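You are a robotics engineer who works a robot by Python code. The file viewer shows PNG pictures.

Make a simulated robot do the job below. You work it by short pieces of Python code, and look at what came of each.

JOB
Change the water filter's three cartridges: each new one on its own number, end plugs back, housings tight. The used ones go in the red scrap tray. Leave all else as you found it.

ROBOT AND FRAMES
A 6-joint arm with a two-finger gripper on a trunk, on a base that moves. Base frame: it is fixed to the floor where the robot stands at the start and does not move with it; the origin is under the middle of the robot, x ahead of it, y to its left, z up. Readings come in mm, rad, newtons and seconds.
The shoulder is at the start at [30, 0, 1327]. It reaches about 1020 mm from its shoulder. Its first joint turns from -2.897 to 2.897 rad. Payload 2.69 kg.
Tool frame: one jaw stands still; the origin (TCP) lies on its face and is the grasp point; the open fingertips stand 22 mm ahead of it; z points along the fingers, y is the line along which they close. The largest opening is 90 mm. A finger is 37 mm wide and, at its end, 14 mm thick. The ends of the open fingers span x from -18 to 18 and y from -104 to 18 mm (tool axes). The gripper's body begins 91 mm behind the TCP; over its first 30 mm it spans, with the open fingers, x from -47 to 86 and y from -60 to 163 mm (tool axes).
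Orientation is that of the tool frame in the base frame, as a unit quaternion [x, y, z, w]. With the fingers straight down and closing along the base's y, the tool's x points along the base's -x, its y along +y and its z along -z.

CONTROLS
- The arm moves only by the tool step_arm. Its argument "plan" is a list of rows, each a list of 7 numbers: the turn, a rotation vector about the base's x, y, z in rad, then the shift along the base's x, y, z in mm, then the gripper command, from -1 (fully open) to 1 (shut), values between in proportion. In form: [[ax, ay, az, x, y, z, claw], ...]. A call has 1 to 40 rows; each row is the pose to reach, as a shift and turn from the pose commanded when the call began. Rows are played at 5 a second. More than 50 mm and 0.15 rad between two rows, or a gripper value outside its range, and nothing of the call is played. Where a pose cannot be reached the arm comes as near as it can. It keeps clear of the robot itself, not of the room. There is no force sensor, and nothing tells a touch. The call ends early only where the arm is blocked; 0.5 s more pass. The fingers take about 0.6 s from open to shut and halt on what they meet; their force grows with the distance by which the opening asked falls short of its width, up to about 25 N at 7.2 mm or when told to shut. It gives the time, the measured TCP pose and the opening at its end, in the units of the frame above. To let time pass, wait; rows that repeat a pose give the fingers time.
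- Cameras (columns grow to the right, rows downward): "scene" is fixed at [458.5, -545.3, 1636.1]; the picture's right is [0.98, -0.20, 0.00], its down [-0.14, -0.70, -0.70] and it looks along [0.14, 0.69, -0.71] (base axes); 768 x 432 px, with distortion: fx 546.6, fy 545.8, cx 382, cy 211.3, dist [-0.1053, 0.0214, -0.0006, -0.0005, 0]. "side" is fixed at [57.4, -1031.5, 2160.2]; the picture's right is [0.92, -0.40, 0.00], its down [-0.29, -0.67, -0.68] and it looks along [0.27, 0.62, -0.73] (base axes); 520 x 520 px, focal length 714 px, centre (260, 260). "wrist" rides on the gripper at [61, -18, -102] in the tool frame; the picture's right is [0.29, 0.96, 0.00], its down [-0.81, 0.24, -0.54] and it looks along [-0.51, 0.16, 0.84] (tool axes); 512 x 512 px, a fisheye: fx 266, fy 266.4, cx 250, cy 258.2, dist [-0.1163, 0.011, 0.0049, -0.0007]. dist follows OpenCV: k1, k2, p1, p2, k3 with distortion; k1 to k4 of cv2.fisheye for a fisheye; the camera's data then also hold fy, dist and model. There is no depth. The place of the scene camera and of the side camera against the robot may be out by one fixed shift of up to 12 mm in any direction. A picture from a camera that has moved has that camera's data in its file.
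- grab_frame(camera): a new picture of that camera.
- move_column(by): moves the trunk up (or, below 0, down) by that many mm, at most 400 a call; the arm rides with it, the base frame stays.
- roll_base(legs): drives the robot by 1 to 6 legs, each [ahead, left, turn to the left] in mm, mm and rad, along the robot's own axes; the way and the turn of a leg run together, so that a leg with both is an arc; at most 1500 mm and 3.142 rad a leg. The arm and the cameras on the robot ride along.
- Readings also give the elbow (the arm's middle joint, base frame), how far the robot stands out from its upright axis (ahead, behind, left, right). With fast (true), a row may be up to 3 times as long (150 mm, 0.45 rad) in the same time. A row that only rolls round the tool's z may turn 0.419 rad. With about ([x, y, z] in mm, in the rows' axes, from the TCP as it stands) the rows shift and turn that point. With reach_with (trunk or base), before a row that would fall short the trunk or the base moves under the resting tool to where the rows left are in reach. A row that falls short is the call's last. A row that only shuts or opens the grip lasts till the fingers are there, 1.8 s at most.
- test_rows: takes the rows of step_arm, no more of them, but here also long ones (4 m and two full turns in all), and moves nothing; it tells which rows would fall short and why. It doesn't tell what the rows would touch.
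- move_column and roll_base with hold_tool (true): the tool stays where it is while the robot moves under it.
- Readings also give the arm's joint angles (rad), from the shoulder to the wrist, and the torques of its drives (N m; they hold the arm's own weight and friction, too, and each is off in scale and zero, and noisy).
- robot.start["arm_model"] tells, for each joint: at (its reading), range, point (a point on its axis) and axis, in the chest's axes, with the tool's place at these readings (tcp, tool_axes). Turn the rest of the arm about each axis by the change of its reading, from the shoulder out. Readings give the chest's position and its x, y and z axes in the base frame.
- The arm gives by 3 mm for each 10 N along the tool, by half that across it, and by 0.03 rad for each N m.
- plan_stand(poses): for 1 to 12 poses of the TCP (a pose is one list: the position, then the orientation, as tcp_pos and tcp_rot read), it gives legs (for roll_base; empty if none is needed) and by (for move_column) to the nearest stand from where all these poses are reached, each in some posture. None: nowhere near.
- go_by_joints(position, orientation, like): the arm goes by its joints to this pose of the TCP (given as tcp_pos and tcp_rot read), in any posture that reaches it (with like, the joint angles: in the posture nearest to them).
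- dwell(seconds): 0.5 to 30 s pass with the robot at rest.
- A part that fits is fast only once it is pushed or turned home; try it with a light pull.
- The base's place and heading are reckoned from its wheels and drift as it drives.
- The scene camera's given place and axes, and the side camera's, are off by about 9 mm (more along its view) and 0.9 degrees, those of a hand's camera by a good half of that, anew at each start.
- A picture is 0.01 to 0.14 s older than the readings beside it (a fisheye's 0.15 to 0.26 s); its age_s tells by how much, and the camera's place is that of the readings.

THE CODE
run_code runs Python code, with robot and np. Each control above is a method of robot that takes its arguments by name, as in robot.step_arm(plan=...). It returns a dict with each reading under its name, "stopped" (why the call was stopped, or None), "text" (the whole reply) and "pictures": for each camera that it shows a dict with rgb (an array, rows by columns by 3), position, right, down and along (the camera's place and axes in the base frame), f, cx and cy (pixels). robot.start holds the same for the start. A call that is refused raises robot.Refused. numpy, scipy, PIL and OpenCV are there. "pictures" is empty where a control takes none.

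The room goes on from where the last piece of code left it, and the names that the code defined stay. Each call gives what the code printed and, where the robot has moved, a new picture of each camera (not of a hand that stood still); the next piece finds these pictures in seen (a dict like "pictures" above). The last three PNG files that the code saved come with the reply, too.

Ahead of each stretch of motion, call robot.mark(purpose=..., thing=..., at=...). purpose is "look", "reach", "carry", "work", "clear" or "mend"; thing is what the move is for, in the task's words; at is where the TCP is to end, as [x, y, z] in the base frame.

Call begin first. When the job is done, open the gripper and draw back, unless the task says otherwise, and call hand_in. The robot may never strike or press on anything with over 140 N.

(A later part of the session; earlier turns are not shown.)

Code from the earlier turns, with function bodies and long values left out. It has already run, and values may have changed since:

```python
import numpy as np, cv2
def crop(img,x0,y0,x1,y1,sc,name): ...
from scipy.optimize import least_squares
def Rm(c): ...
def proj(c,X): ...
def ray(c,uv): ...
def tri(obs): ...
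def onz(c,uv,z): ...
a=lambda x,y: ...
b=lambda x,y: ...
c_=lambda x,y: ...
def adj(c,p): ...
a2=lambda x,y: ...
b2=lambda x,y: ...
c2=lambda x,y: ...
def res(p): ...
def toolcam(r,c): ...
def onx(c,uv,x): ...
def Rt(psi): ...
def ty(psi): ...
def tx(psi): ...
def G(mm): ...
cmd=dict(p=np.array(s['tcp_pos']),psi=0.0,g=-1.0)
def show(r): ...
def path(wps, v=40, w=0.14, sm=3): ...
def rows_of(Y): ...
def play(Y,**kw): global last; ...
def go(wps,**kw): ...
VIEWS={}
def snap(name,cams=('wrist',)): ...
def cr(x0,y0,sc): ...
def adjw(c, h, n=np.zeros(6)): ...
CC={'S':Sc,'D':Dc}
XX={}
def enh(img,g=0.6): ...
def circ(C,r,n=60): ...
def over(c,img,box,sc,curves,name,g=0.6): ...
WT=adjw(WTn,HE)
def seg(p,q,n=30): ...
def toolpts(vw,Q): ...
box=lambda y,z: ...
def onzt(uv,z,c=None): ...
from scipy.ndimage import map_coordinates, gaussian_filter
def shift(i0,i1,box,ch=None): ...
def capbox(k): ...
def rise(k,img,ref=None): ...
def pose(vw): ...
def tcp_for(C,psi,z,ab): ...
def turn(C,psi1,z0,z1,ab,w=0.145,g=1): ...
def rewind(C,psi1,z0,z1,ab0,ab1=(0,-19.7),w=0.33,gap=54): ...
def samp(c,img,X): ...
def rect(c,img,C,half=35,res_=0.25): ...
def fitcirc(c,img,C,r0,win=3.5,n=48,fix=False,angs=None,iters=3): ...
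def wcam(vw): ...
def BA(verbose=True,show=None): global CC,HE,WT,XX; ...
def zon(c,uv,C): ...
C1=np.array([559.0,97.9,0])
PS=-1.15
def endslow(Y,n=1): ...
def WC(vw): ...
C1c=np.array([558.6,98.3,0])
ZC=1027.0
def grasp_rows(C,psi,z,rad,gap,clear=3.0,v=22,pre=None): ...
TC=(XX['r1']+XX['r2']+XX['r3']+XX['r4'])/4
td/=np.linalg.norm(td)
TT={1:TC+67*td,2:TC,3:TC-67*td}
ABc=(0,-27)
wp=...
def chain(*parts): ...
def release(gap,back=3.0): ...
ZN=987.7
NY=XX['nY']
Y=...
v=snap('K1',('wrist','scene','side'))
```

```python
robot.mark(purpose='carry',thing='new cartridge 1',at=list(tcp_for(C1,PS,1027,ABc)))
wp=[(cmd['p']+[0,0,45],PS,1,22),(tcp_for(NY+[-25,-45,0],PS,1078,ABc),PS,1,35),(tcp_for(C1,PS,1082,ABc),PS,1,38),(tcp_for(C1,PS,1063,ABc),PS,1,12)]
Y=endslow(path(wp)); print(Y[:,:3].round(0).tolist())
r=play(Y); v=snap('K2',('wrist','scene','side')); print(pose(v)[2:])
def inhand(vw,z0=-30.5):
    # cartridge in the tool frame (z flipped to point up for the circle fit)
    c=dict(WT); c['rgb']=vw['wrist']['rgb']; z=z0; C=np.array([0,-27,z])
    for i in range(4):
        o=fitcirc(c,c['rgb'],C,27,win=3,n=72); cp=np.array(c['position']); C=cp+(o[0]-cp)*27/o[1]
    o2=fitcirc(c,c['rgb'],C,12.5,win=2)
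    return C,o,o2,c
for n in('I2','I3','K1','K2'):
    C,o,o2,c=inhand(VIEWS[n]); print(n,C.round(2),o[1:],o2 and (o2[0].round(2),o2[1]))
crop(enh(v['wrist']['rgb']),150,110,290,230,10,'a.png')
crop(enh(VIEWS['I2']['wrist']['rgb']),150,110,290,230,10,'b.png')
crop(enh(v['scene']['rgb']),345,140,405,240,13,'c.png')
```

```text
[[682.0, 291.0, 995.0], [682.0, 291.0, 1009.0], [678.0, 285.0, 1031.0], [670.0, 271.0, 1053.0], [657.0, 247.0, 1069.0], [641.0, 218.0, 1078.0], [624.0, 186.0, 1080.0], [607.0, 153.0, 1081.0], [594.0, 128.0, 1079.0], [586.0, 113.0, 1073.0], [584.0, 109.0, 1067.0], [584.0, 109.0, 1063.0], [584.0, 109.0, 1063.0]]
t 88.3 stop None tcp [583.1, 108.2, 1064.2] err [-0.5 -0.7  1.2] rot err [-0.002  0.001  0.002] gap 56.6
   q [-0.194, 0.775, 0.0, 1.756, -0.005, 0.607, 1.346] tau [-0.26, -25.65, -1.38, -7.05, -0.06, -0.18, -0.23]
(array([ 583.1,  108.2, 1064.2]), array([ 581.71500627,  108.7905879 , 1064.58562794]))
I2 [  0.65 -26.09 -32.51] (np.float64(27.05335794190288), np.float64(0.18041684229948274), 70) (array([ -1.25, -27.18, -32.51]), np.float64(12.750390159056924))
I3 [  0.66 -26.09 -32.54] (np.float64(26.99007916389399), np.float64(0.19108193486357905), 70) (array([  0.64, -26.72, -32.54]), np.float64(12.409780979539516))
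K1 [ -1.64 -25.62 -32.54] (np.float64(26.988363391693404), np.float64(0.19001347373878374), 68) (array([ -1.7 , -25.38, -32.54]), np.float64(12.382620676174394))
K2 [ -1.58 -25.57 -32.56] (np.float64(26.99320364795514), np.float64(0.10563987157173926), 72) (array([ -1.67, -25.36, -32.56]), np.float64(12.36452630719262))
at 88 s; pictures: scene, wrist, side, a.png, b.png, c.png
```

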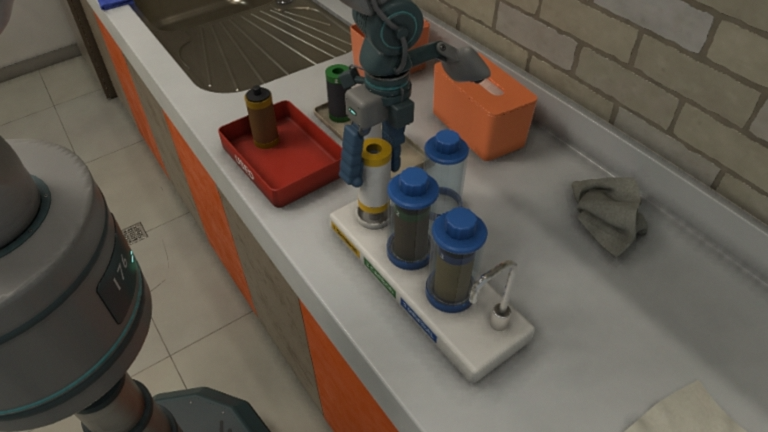

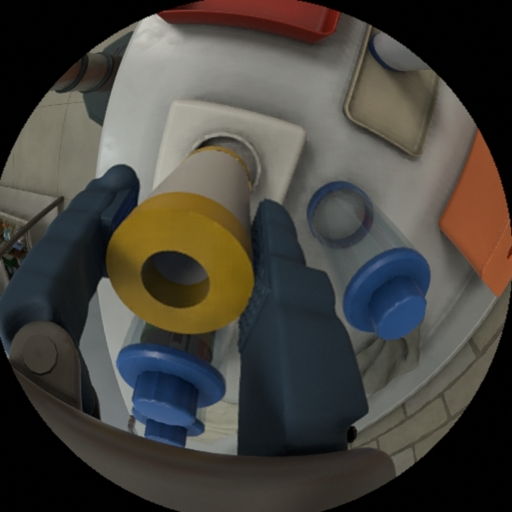

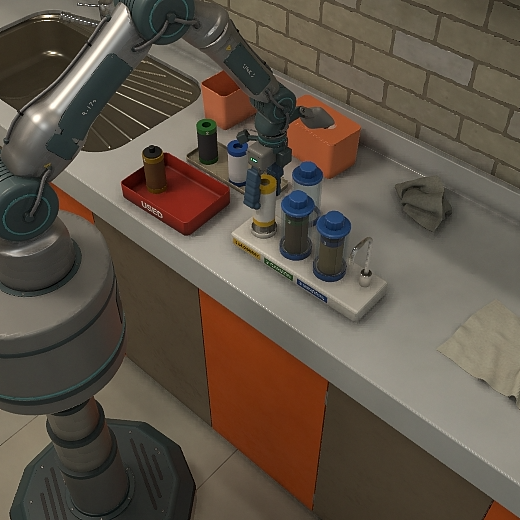

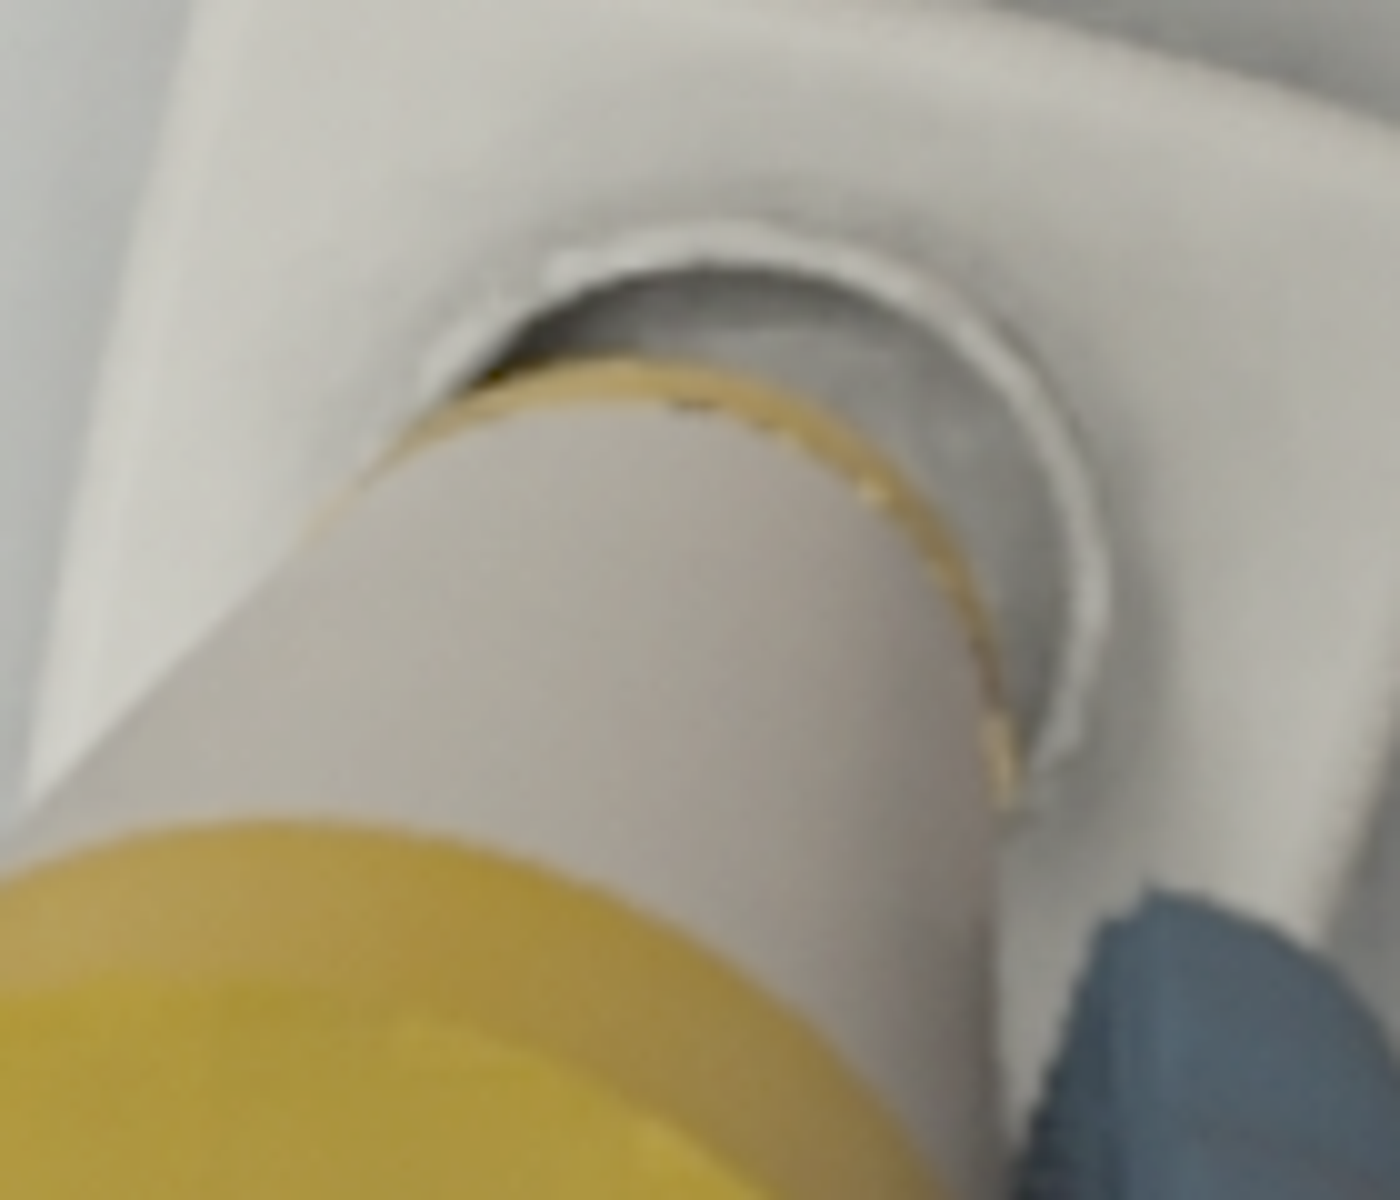

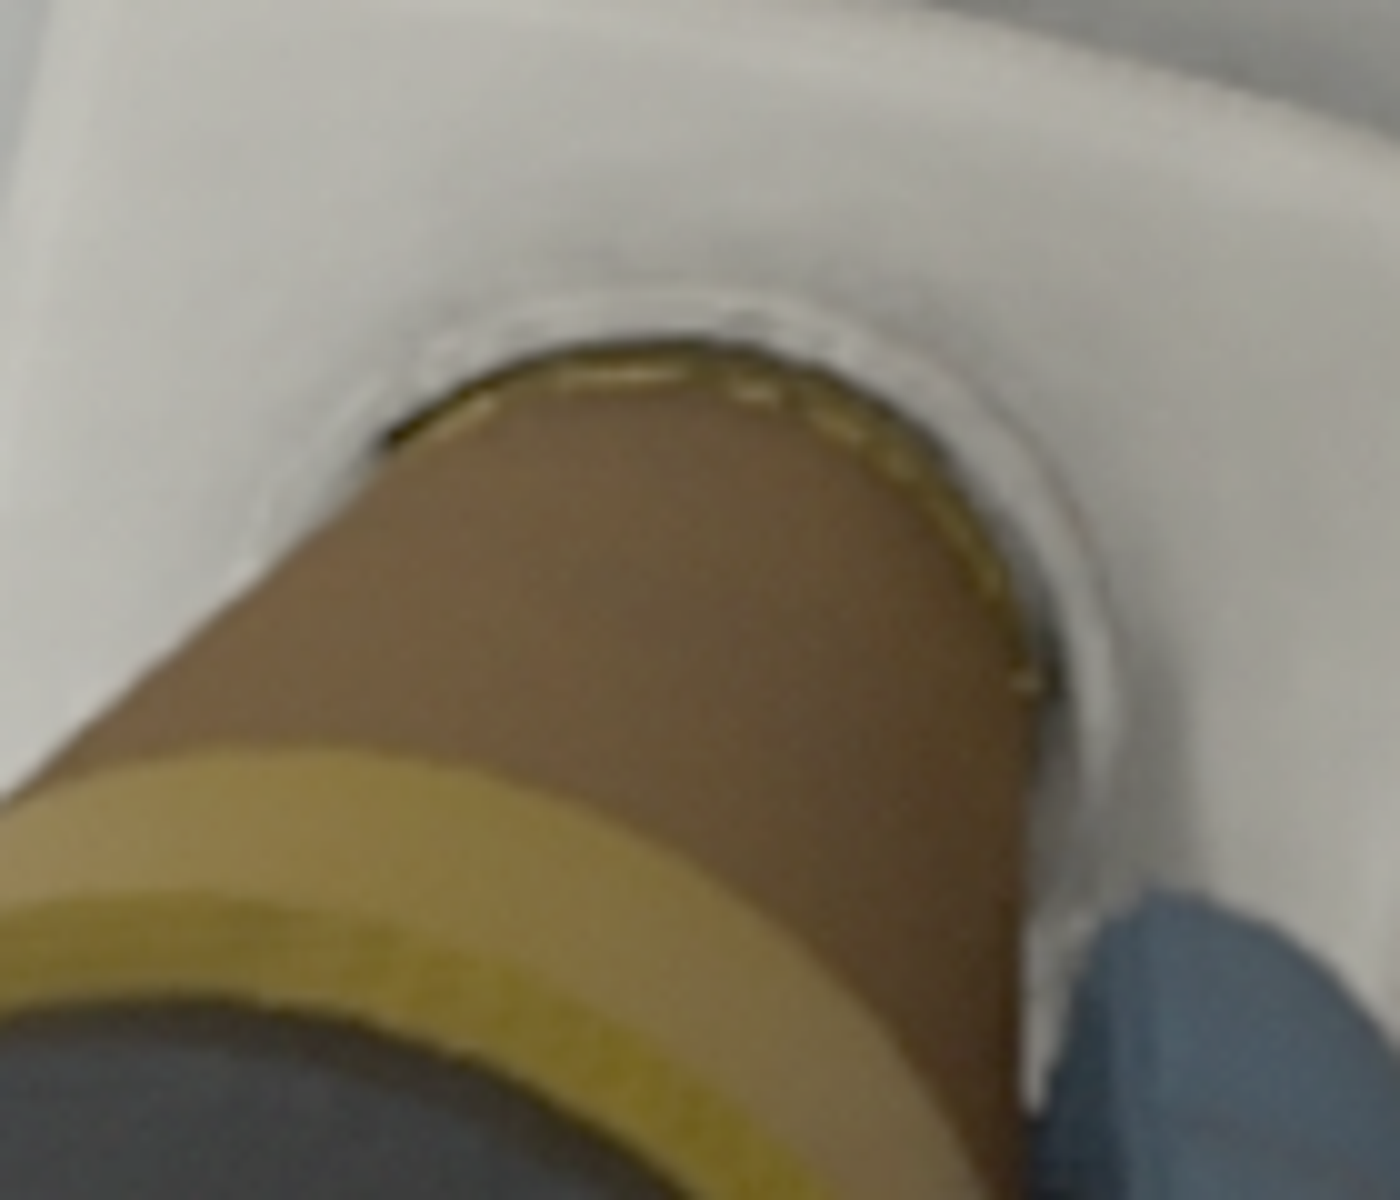

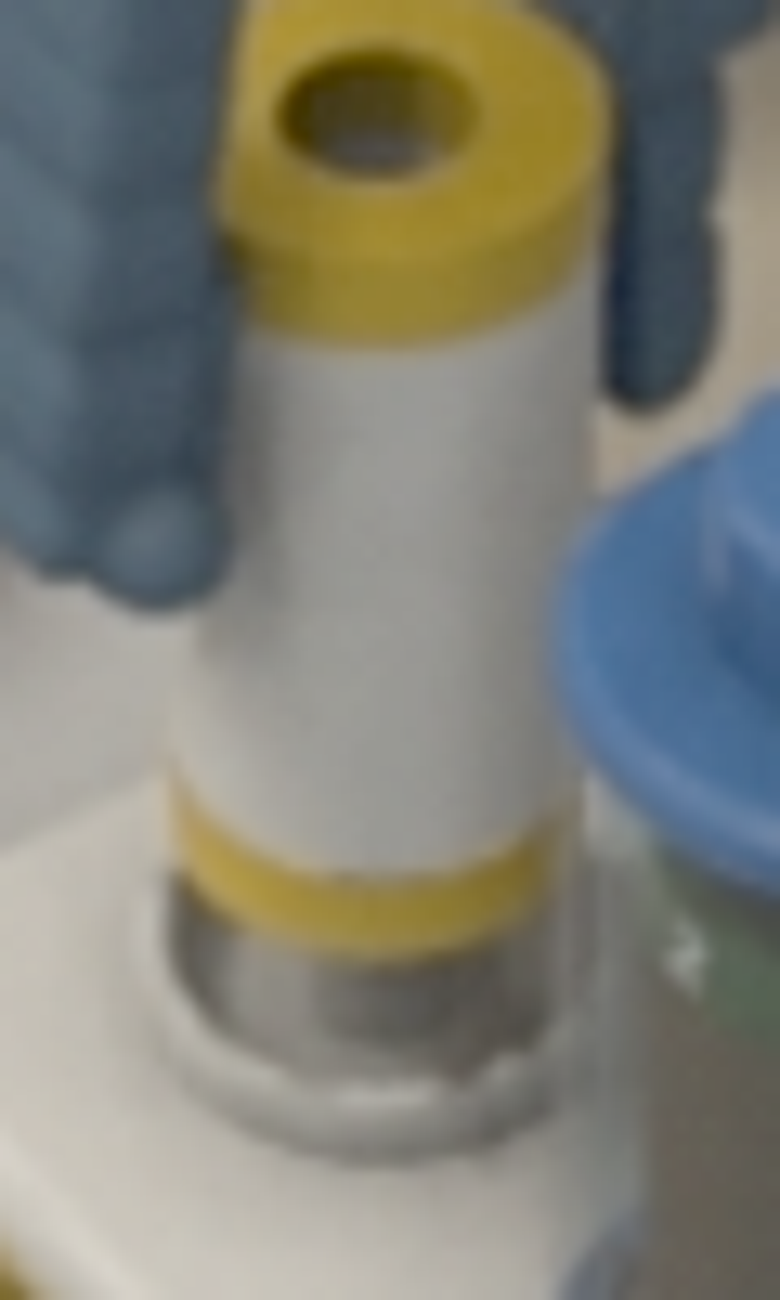

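```python
def arcfit(c,C,r,a0,a1,score,win=5,fix=True,n=40):
    C=np.array(C,float)
    for it in range(3):
        th=np.radians(np.linspace(a0,a1,n)); rr=np.arange(r-win,r+win,0.1)
        X=np.stack([C[0]+np.outer(np.cos(th),rr),C[1]+np.outer(np.sin(th),rr),C[2]+np.zeros((n,len(rr)))],-1)
        I=gaussian_filter(score(samp(c,c['rgb'],X)),(0.6,4),mode='nearest'); k=np.gradient(I,axis=1).argmax(1)
        Pn=X[np.arange(n),k,:2]
        so=least_squares(lambda p:np.r_[np.linalg.norm(Pn-p[:2],axis=1)-p[2],(p[2]-r)*(20 if fix else 0)],[C[0],C[1],r],loss='cauchy',f_scale=0.25)
        C[:2]=so.x[:2]; win=max(2,win*.7)
    return C.round(2),round(so.x[2],2),round(float(np.median(abs(so.fun))),2)
lum=lambda I:I.mean(-1); unsat=lambda I:-(I.max(-1)-I.min(-1))
def tc(vw): c=dict(WT); c['rgb']=vw['wrist']['rgb']; return c
c=tc(v)
b_=arcfit(c,[-1.5,-26,83.5],27,-40,75,unsat); print('bottom',b_,arcfit(c,[-1.5,-26,83.5],27,-40,75,unsat,fix=False))
zr=pose(v)[0][2]-951
r_=arcfit(c,[0,-26,zr],28.7,-35,90,lum); print('ring',r_,arcfit(c,[0,-26,zr],28.7,-35,90,lum,fix=False))
for n in('I2','I3'):
    print(n,arcfit(tc(VIEWS[n]),[0,-26,pose(VIEWS[n])[0][2]-951],28.7,-35,80,lum),arcfit(tc(VIEWS[n]),[0,-26,pose(VIEWS[n])[0][2]-951],28.7,-35,80,lum,fix=False))
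over(c,c['rgb'],(150,110,290,230),10,[circ(b_[0],27),circ(r_[0],28.7)],'a.png')
p,R,_,_=pose(v); print('ring in base',p+R@r_[0],'bottom in base',p+R@b_[0],'top',p+R@inhand(v)[0])
cs=dict(CC['S']); cs['rgb']=VIEWS['J1']['scene']['rgb']
print(arcfit(cs,[559,98,951],28.7,40,200,lum),arcfit(cs,[559,98,951],28.7,0,360,lum,fix=False))
over(cs,cs['rgb'],(345,185,405,240),16,[circ([559,98,951],28.7),circ([559,98,967],10.5),circ([559,98,941],10.5),circ([559,98,940],32)],'b.png')
```

```text
bottom (array([ -1.36, -27.58,  83.5 ]), np.float64(27.0), 0.13) (array([ -3.14, -27.86,  83.5 ]), np.float64(28.56), 0.06)
ring (array([  2.02, -24.45, 113.39]), np.float64(28.7), 0.12) (array([  0.97, -24.99, 113.39]), np.float64(29.72), 0.02)
I2 (array([  0.58, -24.44,  76.64]), np.float64(28.7), 0.15) (array([ -0.85, -25.02,  76.64]), np.float64(30.05), 0.06)
I3 (array([  0.1 , -25.87,  79.59]), np.float64(28.7), 0.15) (array([ -0.75, -26.09,  79.59]), np.float64(29.5), 0.08)
ring in base [558.99831129 100.10472999 951.07563445] bottom in base [557.60310867  95.79374301 980.97717623] top [ 559.81737414   96.62825365 1097.03247354]
(array([559.12, 102.84, 951.  ]), np.float64(28.7), 0.17) (array([559.19, 102.24, 951.  ]), np.float64(29.28), 0.16)
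at 88 s; pictures: a.png, b.png
```

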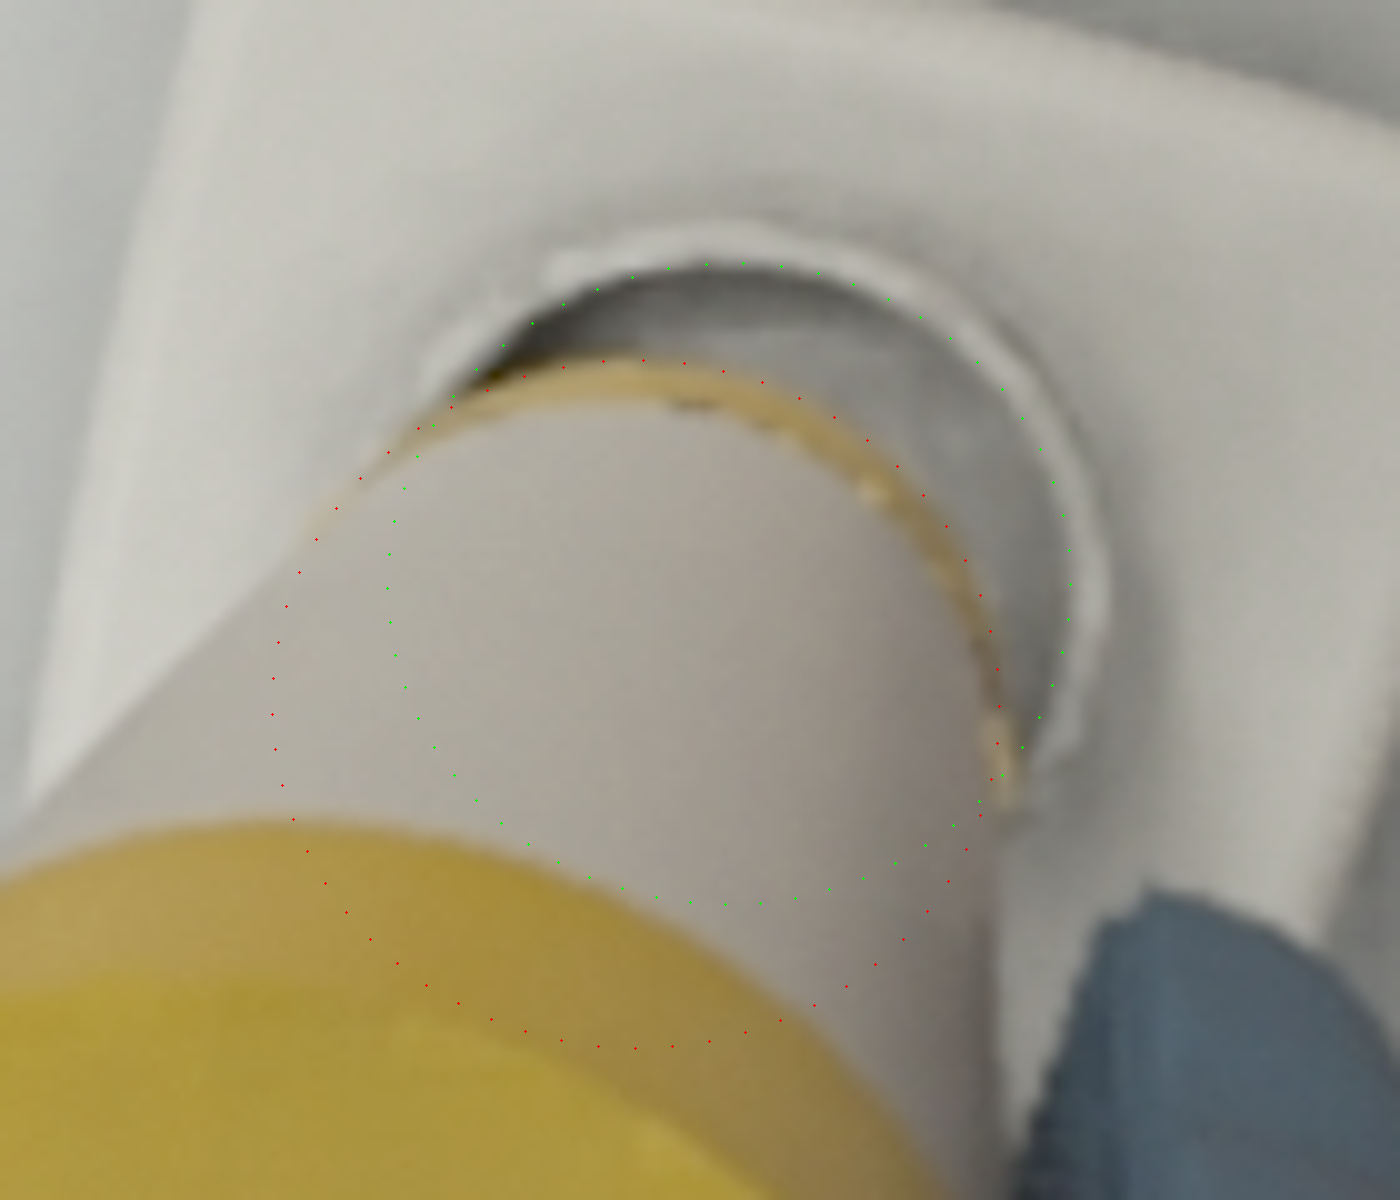

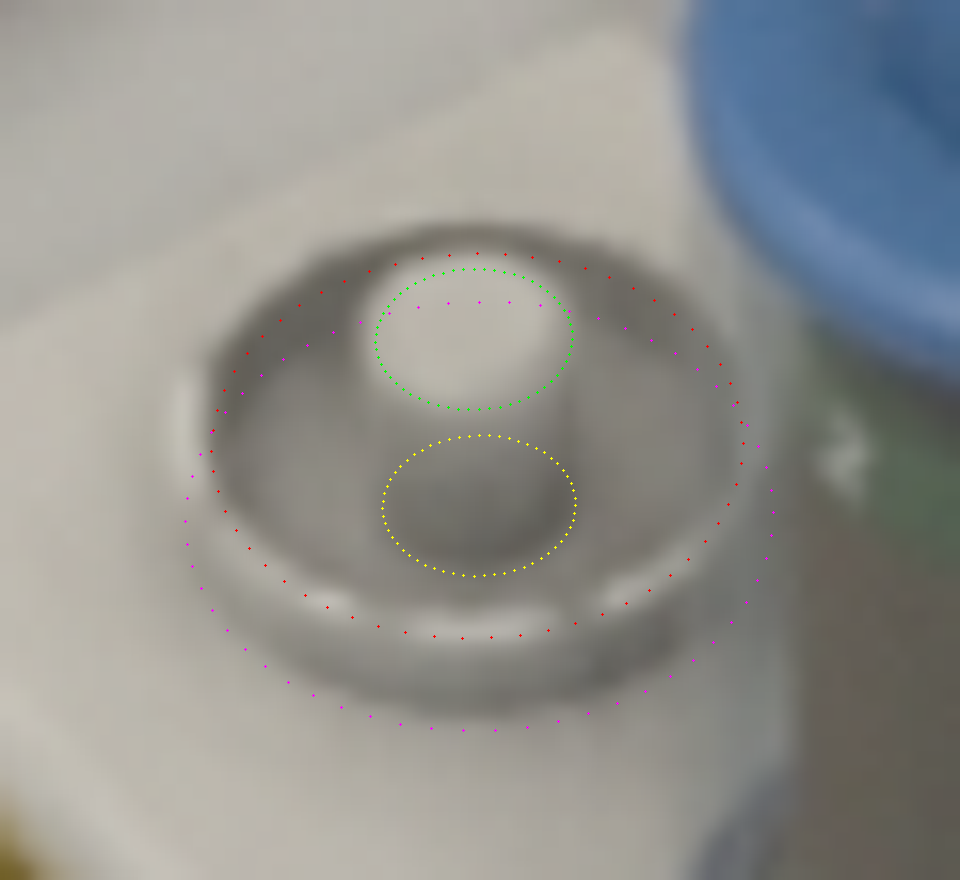

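```python
def sock(vw,zt=-32.5,L=117):
    c=tc(vw); p,R,_,_=pose(vw)
    b_=arcfit(c,[-1,-26.5,zt+L],27.2,-40,75,unsat); r_=arcfit(c,[0,-26,p[2]-955],29.3,-35,90,lum)
    print('bottom',b_,'ring',r_,'-> base: bottom',(p+R@b_[0]).round(1),'ring',(p+R@r_[0]).round(1))
    return (R@(r_[0]-b_[0]))[:2].round(2),b_,r_
print(sock(v)[0])
for n in('I2','I3'): print(n,arcfit(tc(VIEWS[n]),[0,-26,pose(VIEWS[n])[0][2]-955],29.3,-35,80,lum))
cs=dict(CC['S']); cs['rgb']=v['scene']['rgb']
print('scene bottom',arcfit(cs,[558,96,979.9],27.2,195,325,unsat),'scene top bore',fitcirc(cs,cs['rgb'],[559,97,1097],12.3))
cs['rgb']=VIEWS['J1']['scene']['rgb']; print('scene ring',arcfit(cs,[559,98,955],29.3,0,360,lum))
cs['rgb']=VIEWS['H2']['scene']['rgb']; print('scene bottom of Y on tray',arcfit(cs,[657,280.5,901.2],27.2,195,325,unsat), 'B',arcfit(cs,[590.2,334,901.2],27.2,195,240,unsat))
```

```text
bottom (array([ -1.74, -27.65,  84.5 ]), np.float64(27.2), 0.14) ring (array([  1.89, -24.91, 109.39]), np.float64(29.3), 0.05) -> base: bottom [557.7  95.4 980. ] ring [558.6  99.8 955.1]
[0.95 4.39]
I2 (array([  0.54, -24.78,  72.64]), np.float64(29.3), 0.05)
I3 (array([  0.03, -26.03,  75.59]), np.float64(29.3), 0.06)
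scene bottom (array([557.76,  96.24, 979.9 ]), np.float64(27.2), 0.35) scene top bore (array([ 560.1048073 ,   94.12596978, 1097.        ]), np.float64(12.052680851529686), np.float64(0.17466797482835617), 48)
scene ring (array([558.56,  98.39, 955.  ]), np.float64(29.29), 0.18)
scene bottom of Y on tray (array([656.92, 284.09, 901.2 ]), np.float64(27.2), 0.37) B (array([586.59, 327.12, 901.2 ]), np.float64(27.2), 0.25)
at 88 s; pictures: none, as the robot has not moved
```

```python
p0=cmd['p']+[0.9,4.0,0]
Y=np.array([np.r_[p0[:2],z,PS,1] for z in(1060,1056,1051,1046,1046)])
r=play(Y); v=snap('K3',('wrist','scene')); print(pose(v)[2:]); print(inhand(v)[0]); print(sock(v)[0])
crop(enh(v['wrist']['rgb']),150,110,290,230,8,'a.png')
```

```text
t 89.5 stop None tcp [584.2, 111.8, 1045.7] err [-0.3 -1.1 -0.3] rot err [-0.005  0.003  0.004] gap 57.2
   q [-0.201, 0.813, 0.0, 1.742, -0.007, 0.586, 1.353] tau [0.62, -27.08, -0.29, -6.59, 0.06, -0.18, -0.12]
(array([ 584.2,  111.8, 1045.7]), array([ 583.78367309,  111.98012402, 1047.07187502]))
[ -1.52982126 -25.53978279 -32.65774396]
bottom (array([ -1.85, -27.45,  84.5 ]), np.float64(27.2), 0.14) ring (array([ -1.49, -28.19,  91.39]), np.float64(29.3), 0.06) -> base: bottom [559.4  98.5 962. ] ring [558.6  98.5 955.1]
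[-0.85 -0.01]
at 90 s; pictures: scene, wrist, side, a.png
```

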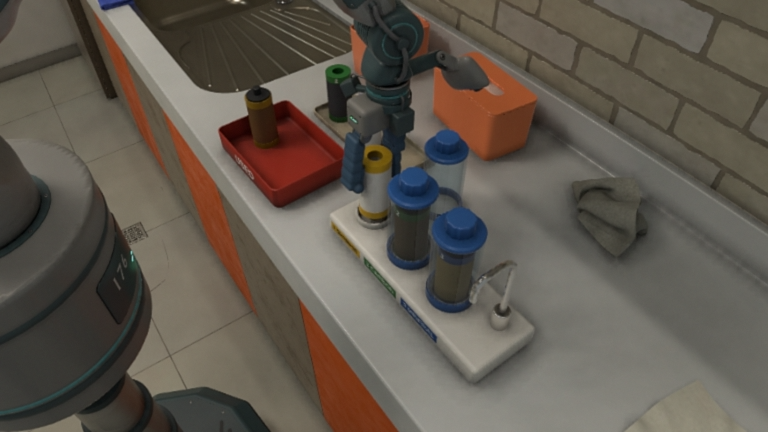

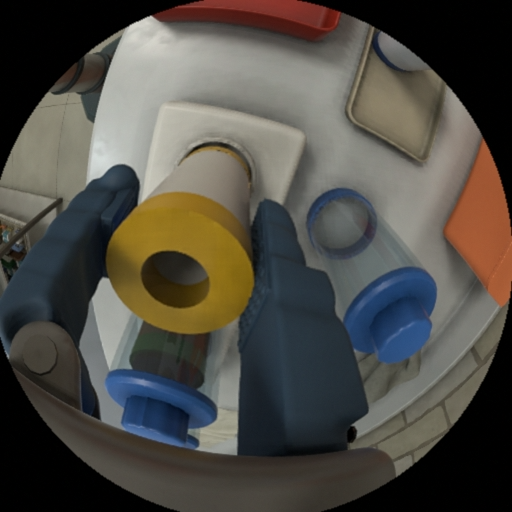

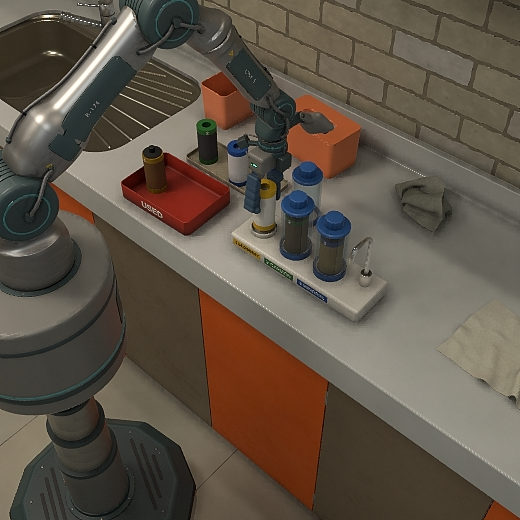

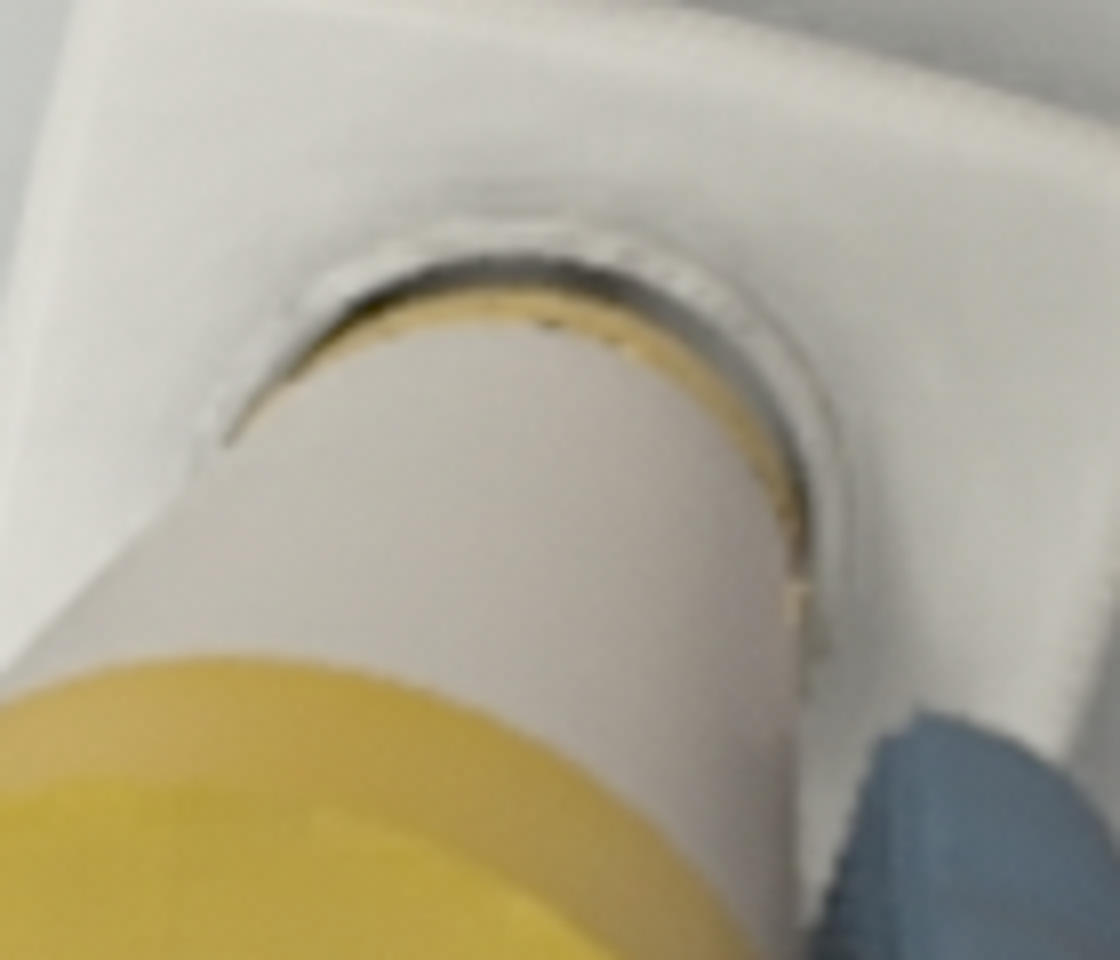

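```python
p0=cmd['p']+[-0.9,-0.2,0]
Y=np.array([np.r_[p0[:2],z,PS,1] for z in(1041,1035,1030,1027,1025.5)])
r=play(Y); v=snap('K4',('wrist','scene')); print(pose(v)[2:]); print(inhand(v)[0])
crop(enh(v['scene']['rgb']),345,140,405,240,10,'a.png')
cs=dict(CC['S']); cs['rgb']=v['scene']['rgb']
f2=cr(200,20,5); print('plug in red tray',onz(CC['S'],f2(284,340),1037),onz(CC['S'],f2(292,372),1022.5))
cs['rgb']=VIEWS['K1']['scene']['rgb']; print(fitcirc(cs,cs['rgb'],[382.8,393.8,1022],24,win=3))
p,R,_,_=pose(VIEWS['J1']); print(p+R@inhand(VIEWS['J1'])[0])
c=tc(VIEWS['J1']); print(fitcirc(c,c['rgb'],[0.6,-26,-35],24,win=2))
```

```text
t 90.7 stop None tcp [584.0, 111.4, 1027.0] err [ 0.4 -1.3  1.5] rot err [-0.002  0.001  0.004] gap 56.8
   q [-0.201, 0.848, 0.0, 1.74, -0.005, 0.552, 1.351] tau [0.03, -25.23, -1.38, -6.37, -0.08, -0.1, -0.26]
(array([ 584. ,  111.4, 1027. ]), array([ 583.19803767,  111.48371781, 1028.52246577]))
[ -1.56719412 -25.55926033 -32.61082759]
plug in red tray [ 381.2  397.3 1037. ] [ 381.8  396.3 1022.5]
(array([ 381.03705926,  395.86243394, 1022.        ]), np.float64(25.512294039410968), np.float64(0.28850474677978966), 48)
[ 383.43639605  395.18359323 1022.33401693]
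(array([  0.37515023, -26.03484387, -35.        ]), np.float64(25.061202355302957), np.float64(0.29919794475605954), 48)
at 91 s; pictures: scene, wrist, side, a.png
```

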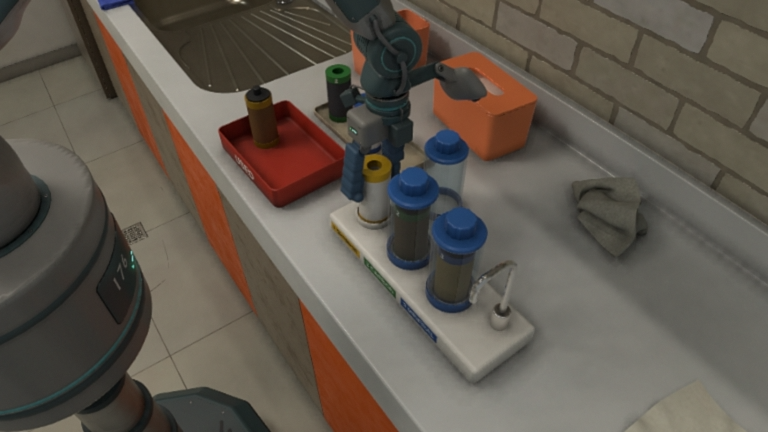

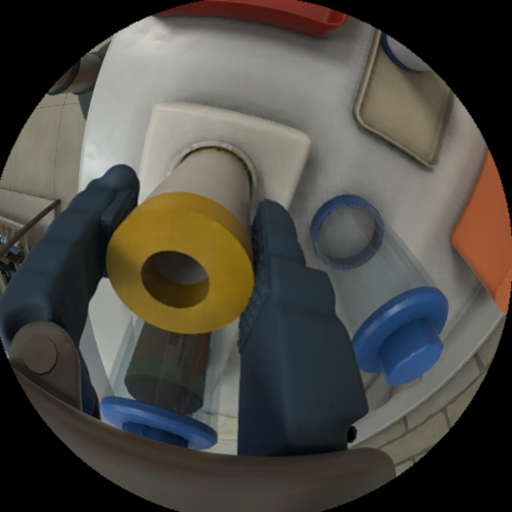

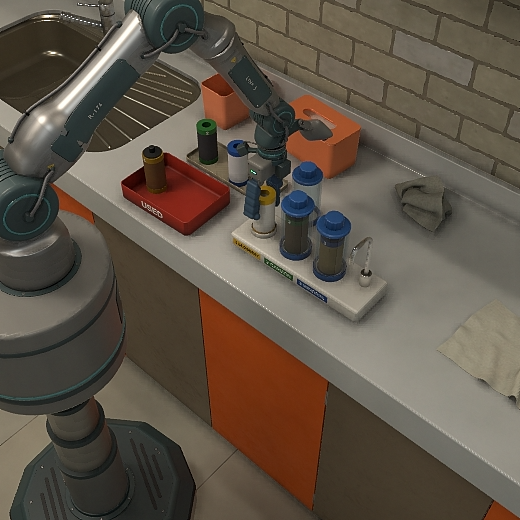

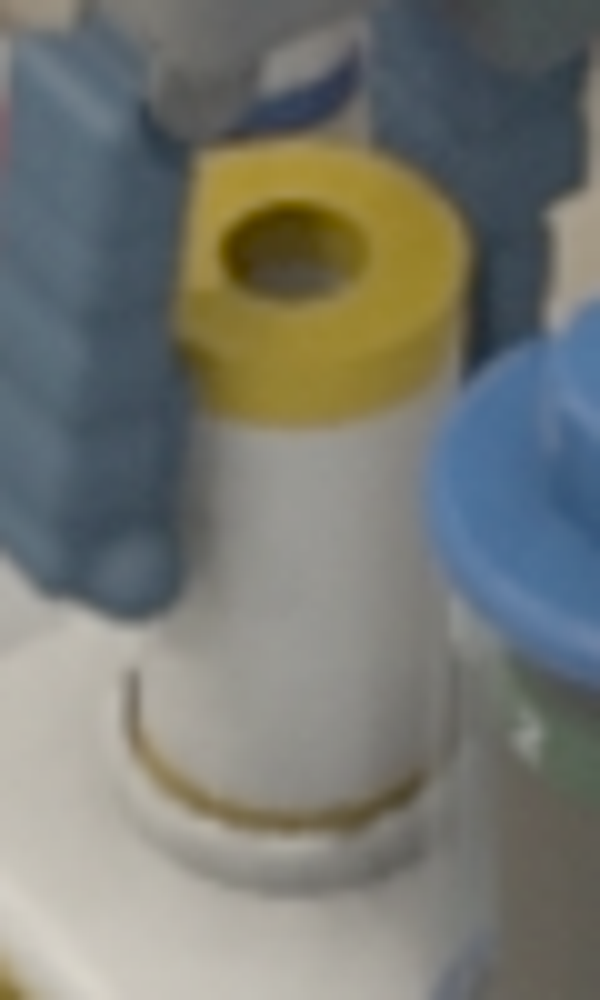

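```python
PL=np.array([382.6,395.2,0])
robot.mark(purpose='clear',thing='new cartridge 1',at=list(cmd['p']+3*ty(PS)+[0,0,70]))
Y=chain(lambda:release(74),lambda:endslow(path([(cmd['p']+[0,0,72],PS,G(74),28),(cmd['p']+[-35,60,80],PS,G(62),42),(tcp_for(PL,PS,1098,(0,-11)),PS,G(28),44),(tcp_for(PL,PS,1070,(0,-11)),PS,G(28),16)],sm=2)))
print(Y.round(1))
robot.mark(purpose='reach',thing='end plug 1',at=list(tcp_for(PL,PS,1045,(0,-7))))
r=play(Y); v=snap('L1',('wrist','scene','side')); print(pose(v)[2:])
crop(enh(v['wrist']['rgb'],.5),130,120,330,330,6,'a.png')
crop(enh(v['scene']['rgb']),215,20,315,160,9,'b.png')
crop(enh(v['scene']['rgb']),345,140,405,240,10,'c.png')
```

```text
[[ 583.6  112.7 1025.5   -1.2   -0.6]
 [ 586.4  114.  1027.    -1.2   -0.6]
 [ 586.4  114.  1040.2   -1.2   -0.6]
 [ 586.4  114.  1066.6   -1.2   -0.6]
 [ 583.7  118.6 1090.    -1.2   -0.6]
 [ 571.   140.3 1102.5   -1.2   -0.5]
 [ 550.2  174.2 1105.5   -1.2   -0.4]
 [ 527.3  208.2 1105.6   -1.2   -0.3]
 [ 503.5  242.1 1104.3   -1.2   -0.1]
 [ 479.6  276.  1102.9   -1.2   -0. ]
 [ 455.7  310.  1101.6   -1.2    0.1]
 [ 431.9  343.9 1100.2   -1.2    0.2]
 [ 408.   377.8 1098.9   -1.2    0.3]
 [ 394.4  397.2 1091.6   -1.2    0.4]
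 [ 392.6  399.7 1077.5   -1.2    0.4]
 [ 392.6  399.7 1070.    -1.2    0.4]
 [ 392.6  399.7 1070.    -1.2    0.4]]
t 94.8 stop None tcp [392.1, 398.8, 1069.0] err [-0.5 -0.9 -1. ] rot err [ 0.002  0.003 -0.003] gap 28.5
   q [-0.833, 0.728, 0.0, 1.841, 0.007, 0.569, 1.979] tau [-0.48, -25.45, -1.36, -5.85, 0.01, -0.04, -0.23]
(array([ 392.1,  398.8, 1069. ]), array([ 392.94069977,  399.72509998, 1070.0322687 ]))
at 95 s; pictures: scene, wrist, side, a.png, b.png, c.png
```

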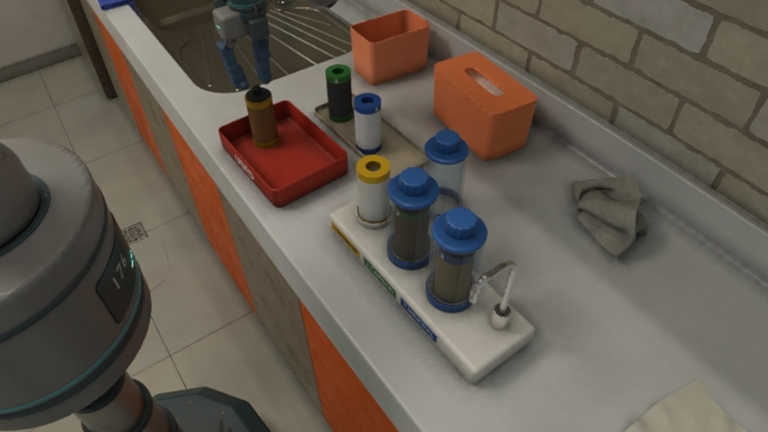

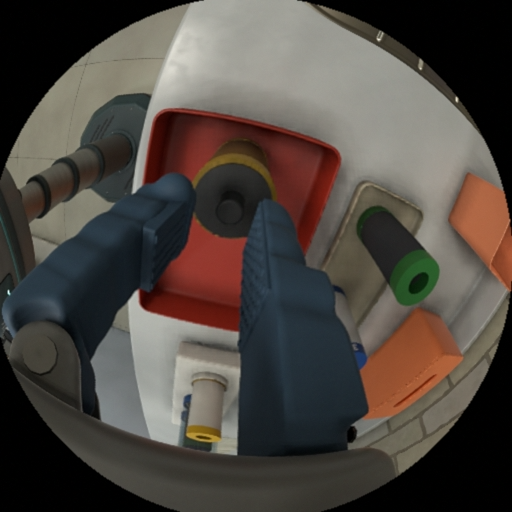

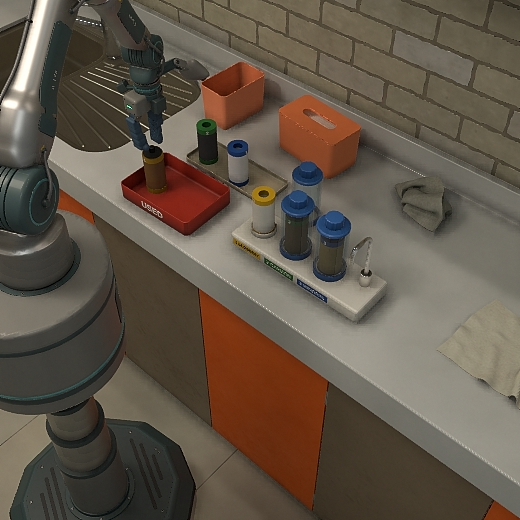

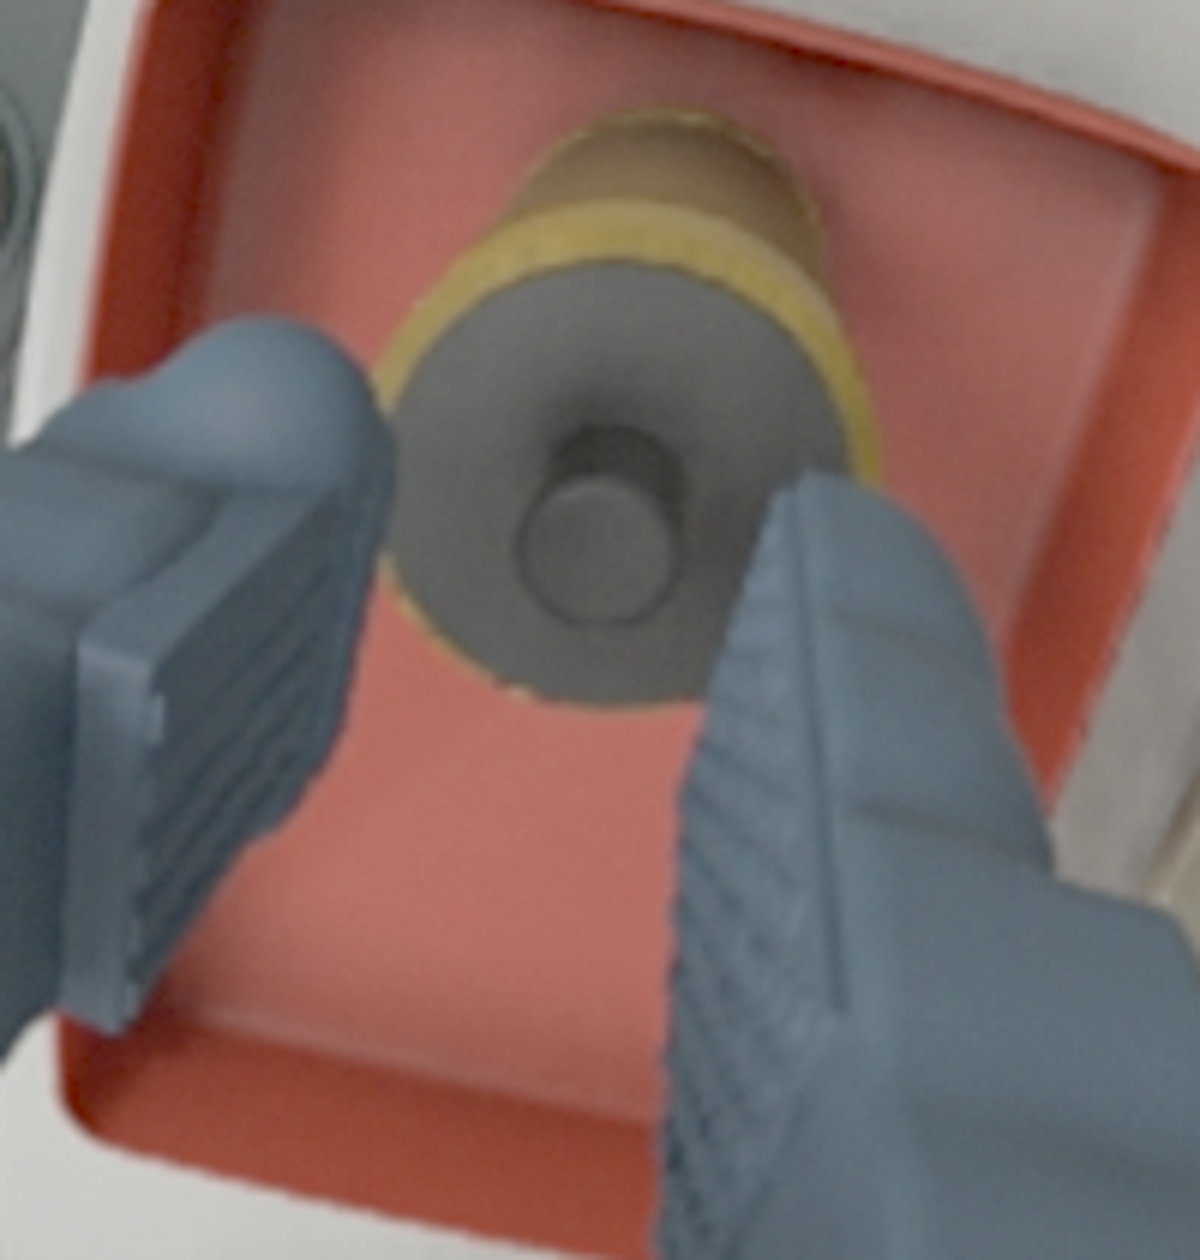

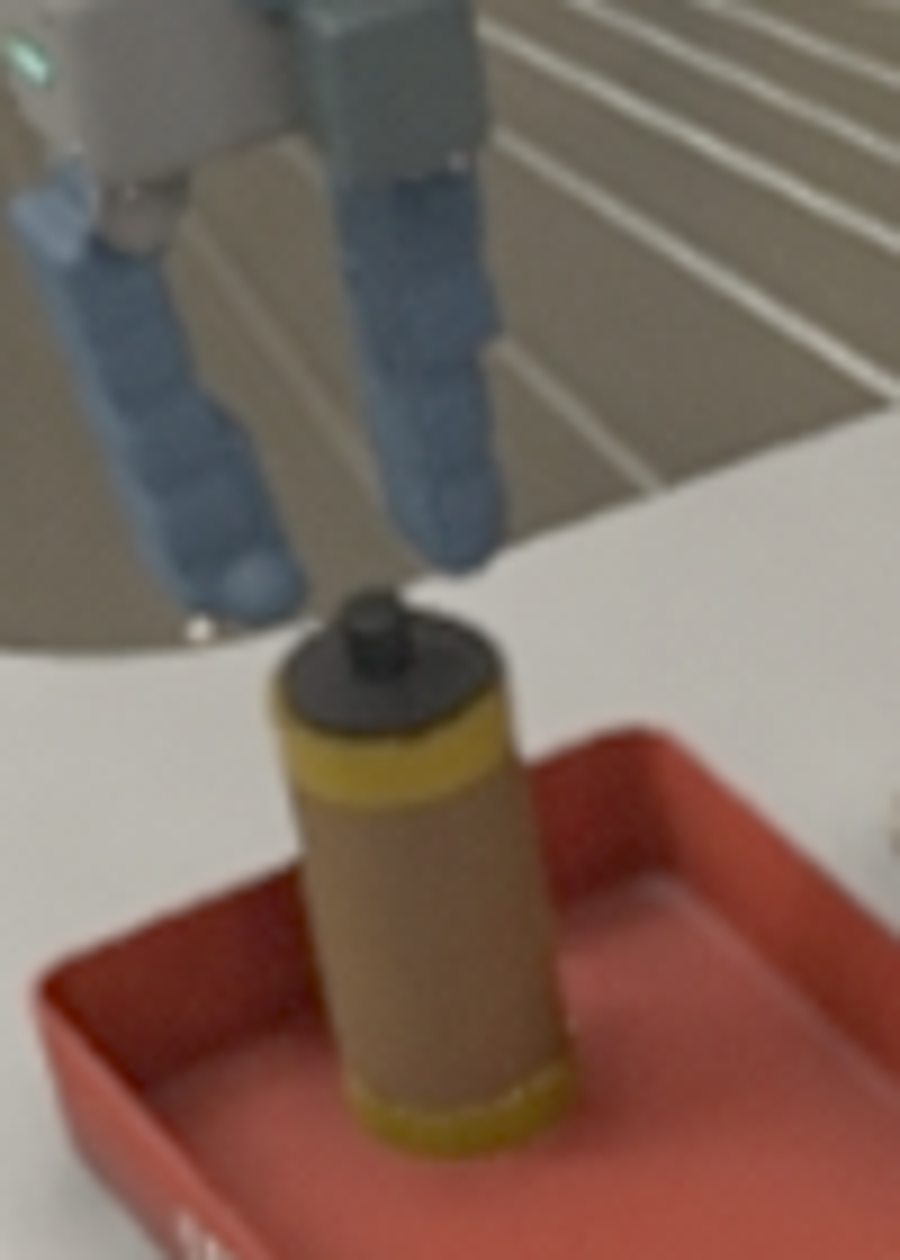

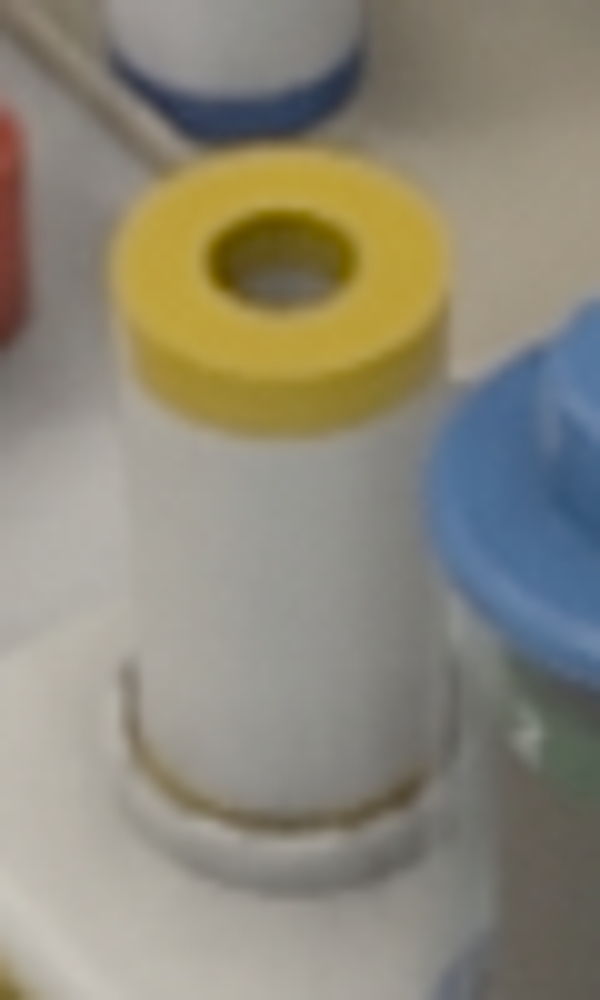

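```python
c=tc(v); g=cr(130,120,6); p,R,_,_=pose(v)
zt=p[2]-1022.5
o=fitcirc(c,c['rgb'],[0,-11,zt],24.5,win=2,angs=np.radians(np.r_[np.linspace(-70,60,30),np.linspace(170,230,12)])); print('disc',o,p+R@o[0])
print('knob top',onz(WT,g(600,550),zt-14.5),'ball',onx(WT,g(280,420),11.5),onx(WT,g(280,420),13))
print('pad',onx(WT,g(150,665),13),onx(WT,g(128,1030),-13),onx(WT,g(335,490),13),onx(WT,g(330,770),-13))
# ball centres as seen by the scene camera, put on the plane x=-11.5 of the tool
def scene_in_tool(vw,c=None):
    p,R,_,_=pose(vw); c=dict(c or CC['S']); c['position']=R.T@(c['position']-p)
    for k in('right','down','along'): c[k]=R.T@c[k]
    return c
st=scene_in_tool(v); g2=cr(215,20,9); print('ball (scene)',onx(st,g2(255,583),-11.5))
cv=[seg([-18.5,0,22],[18.5,0,22]),seg([-13,0,22],[-13,0,-40]),seg([-18.5,-28.5,20],[18.5,-28.5,20])]
over(st,v['scene']['rgb'],(215,40,295,120),14,cv,'a.png')
cs=dict(CC['S']); cs['rgb']=v['scene']['rgb']; print('new bore',fitcirc(cs,cs['rgb'],[559,98,1058.3],12.3))
```

```text
disc (array([  0.39613059, -10.74418317,  47.01613435]), np.float64(24.40936706998898), np.float64(0.18155420084131535), 42) [ 382.3245327   395.35528728 1022.53858768]
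knob top [  0.3 -10.9  32.5] ball [ 11.5 -39.3  16.4] [ 13.  -38.5  12.5]
pad [ 13.  -35.4 -27.6] [-13.  -34.4 -28.6] [ 13.  -31.3   1.6] [-13.  -28.1   6.6]
ball (scene) [-11.5 -41.3   5.7]
new bore (array([ 558.91709533,   98.29495125, 1058.3       ]), np.float64(12.0607620564919), np.float64(0.17325303771280254), 48)
at 95 s; pictures: a.png
```

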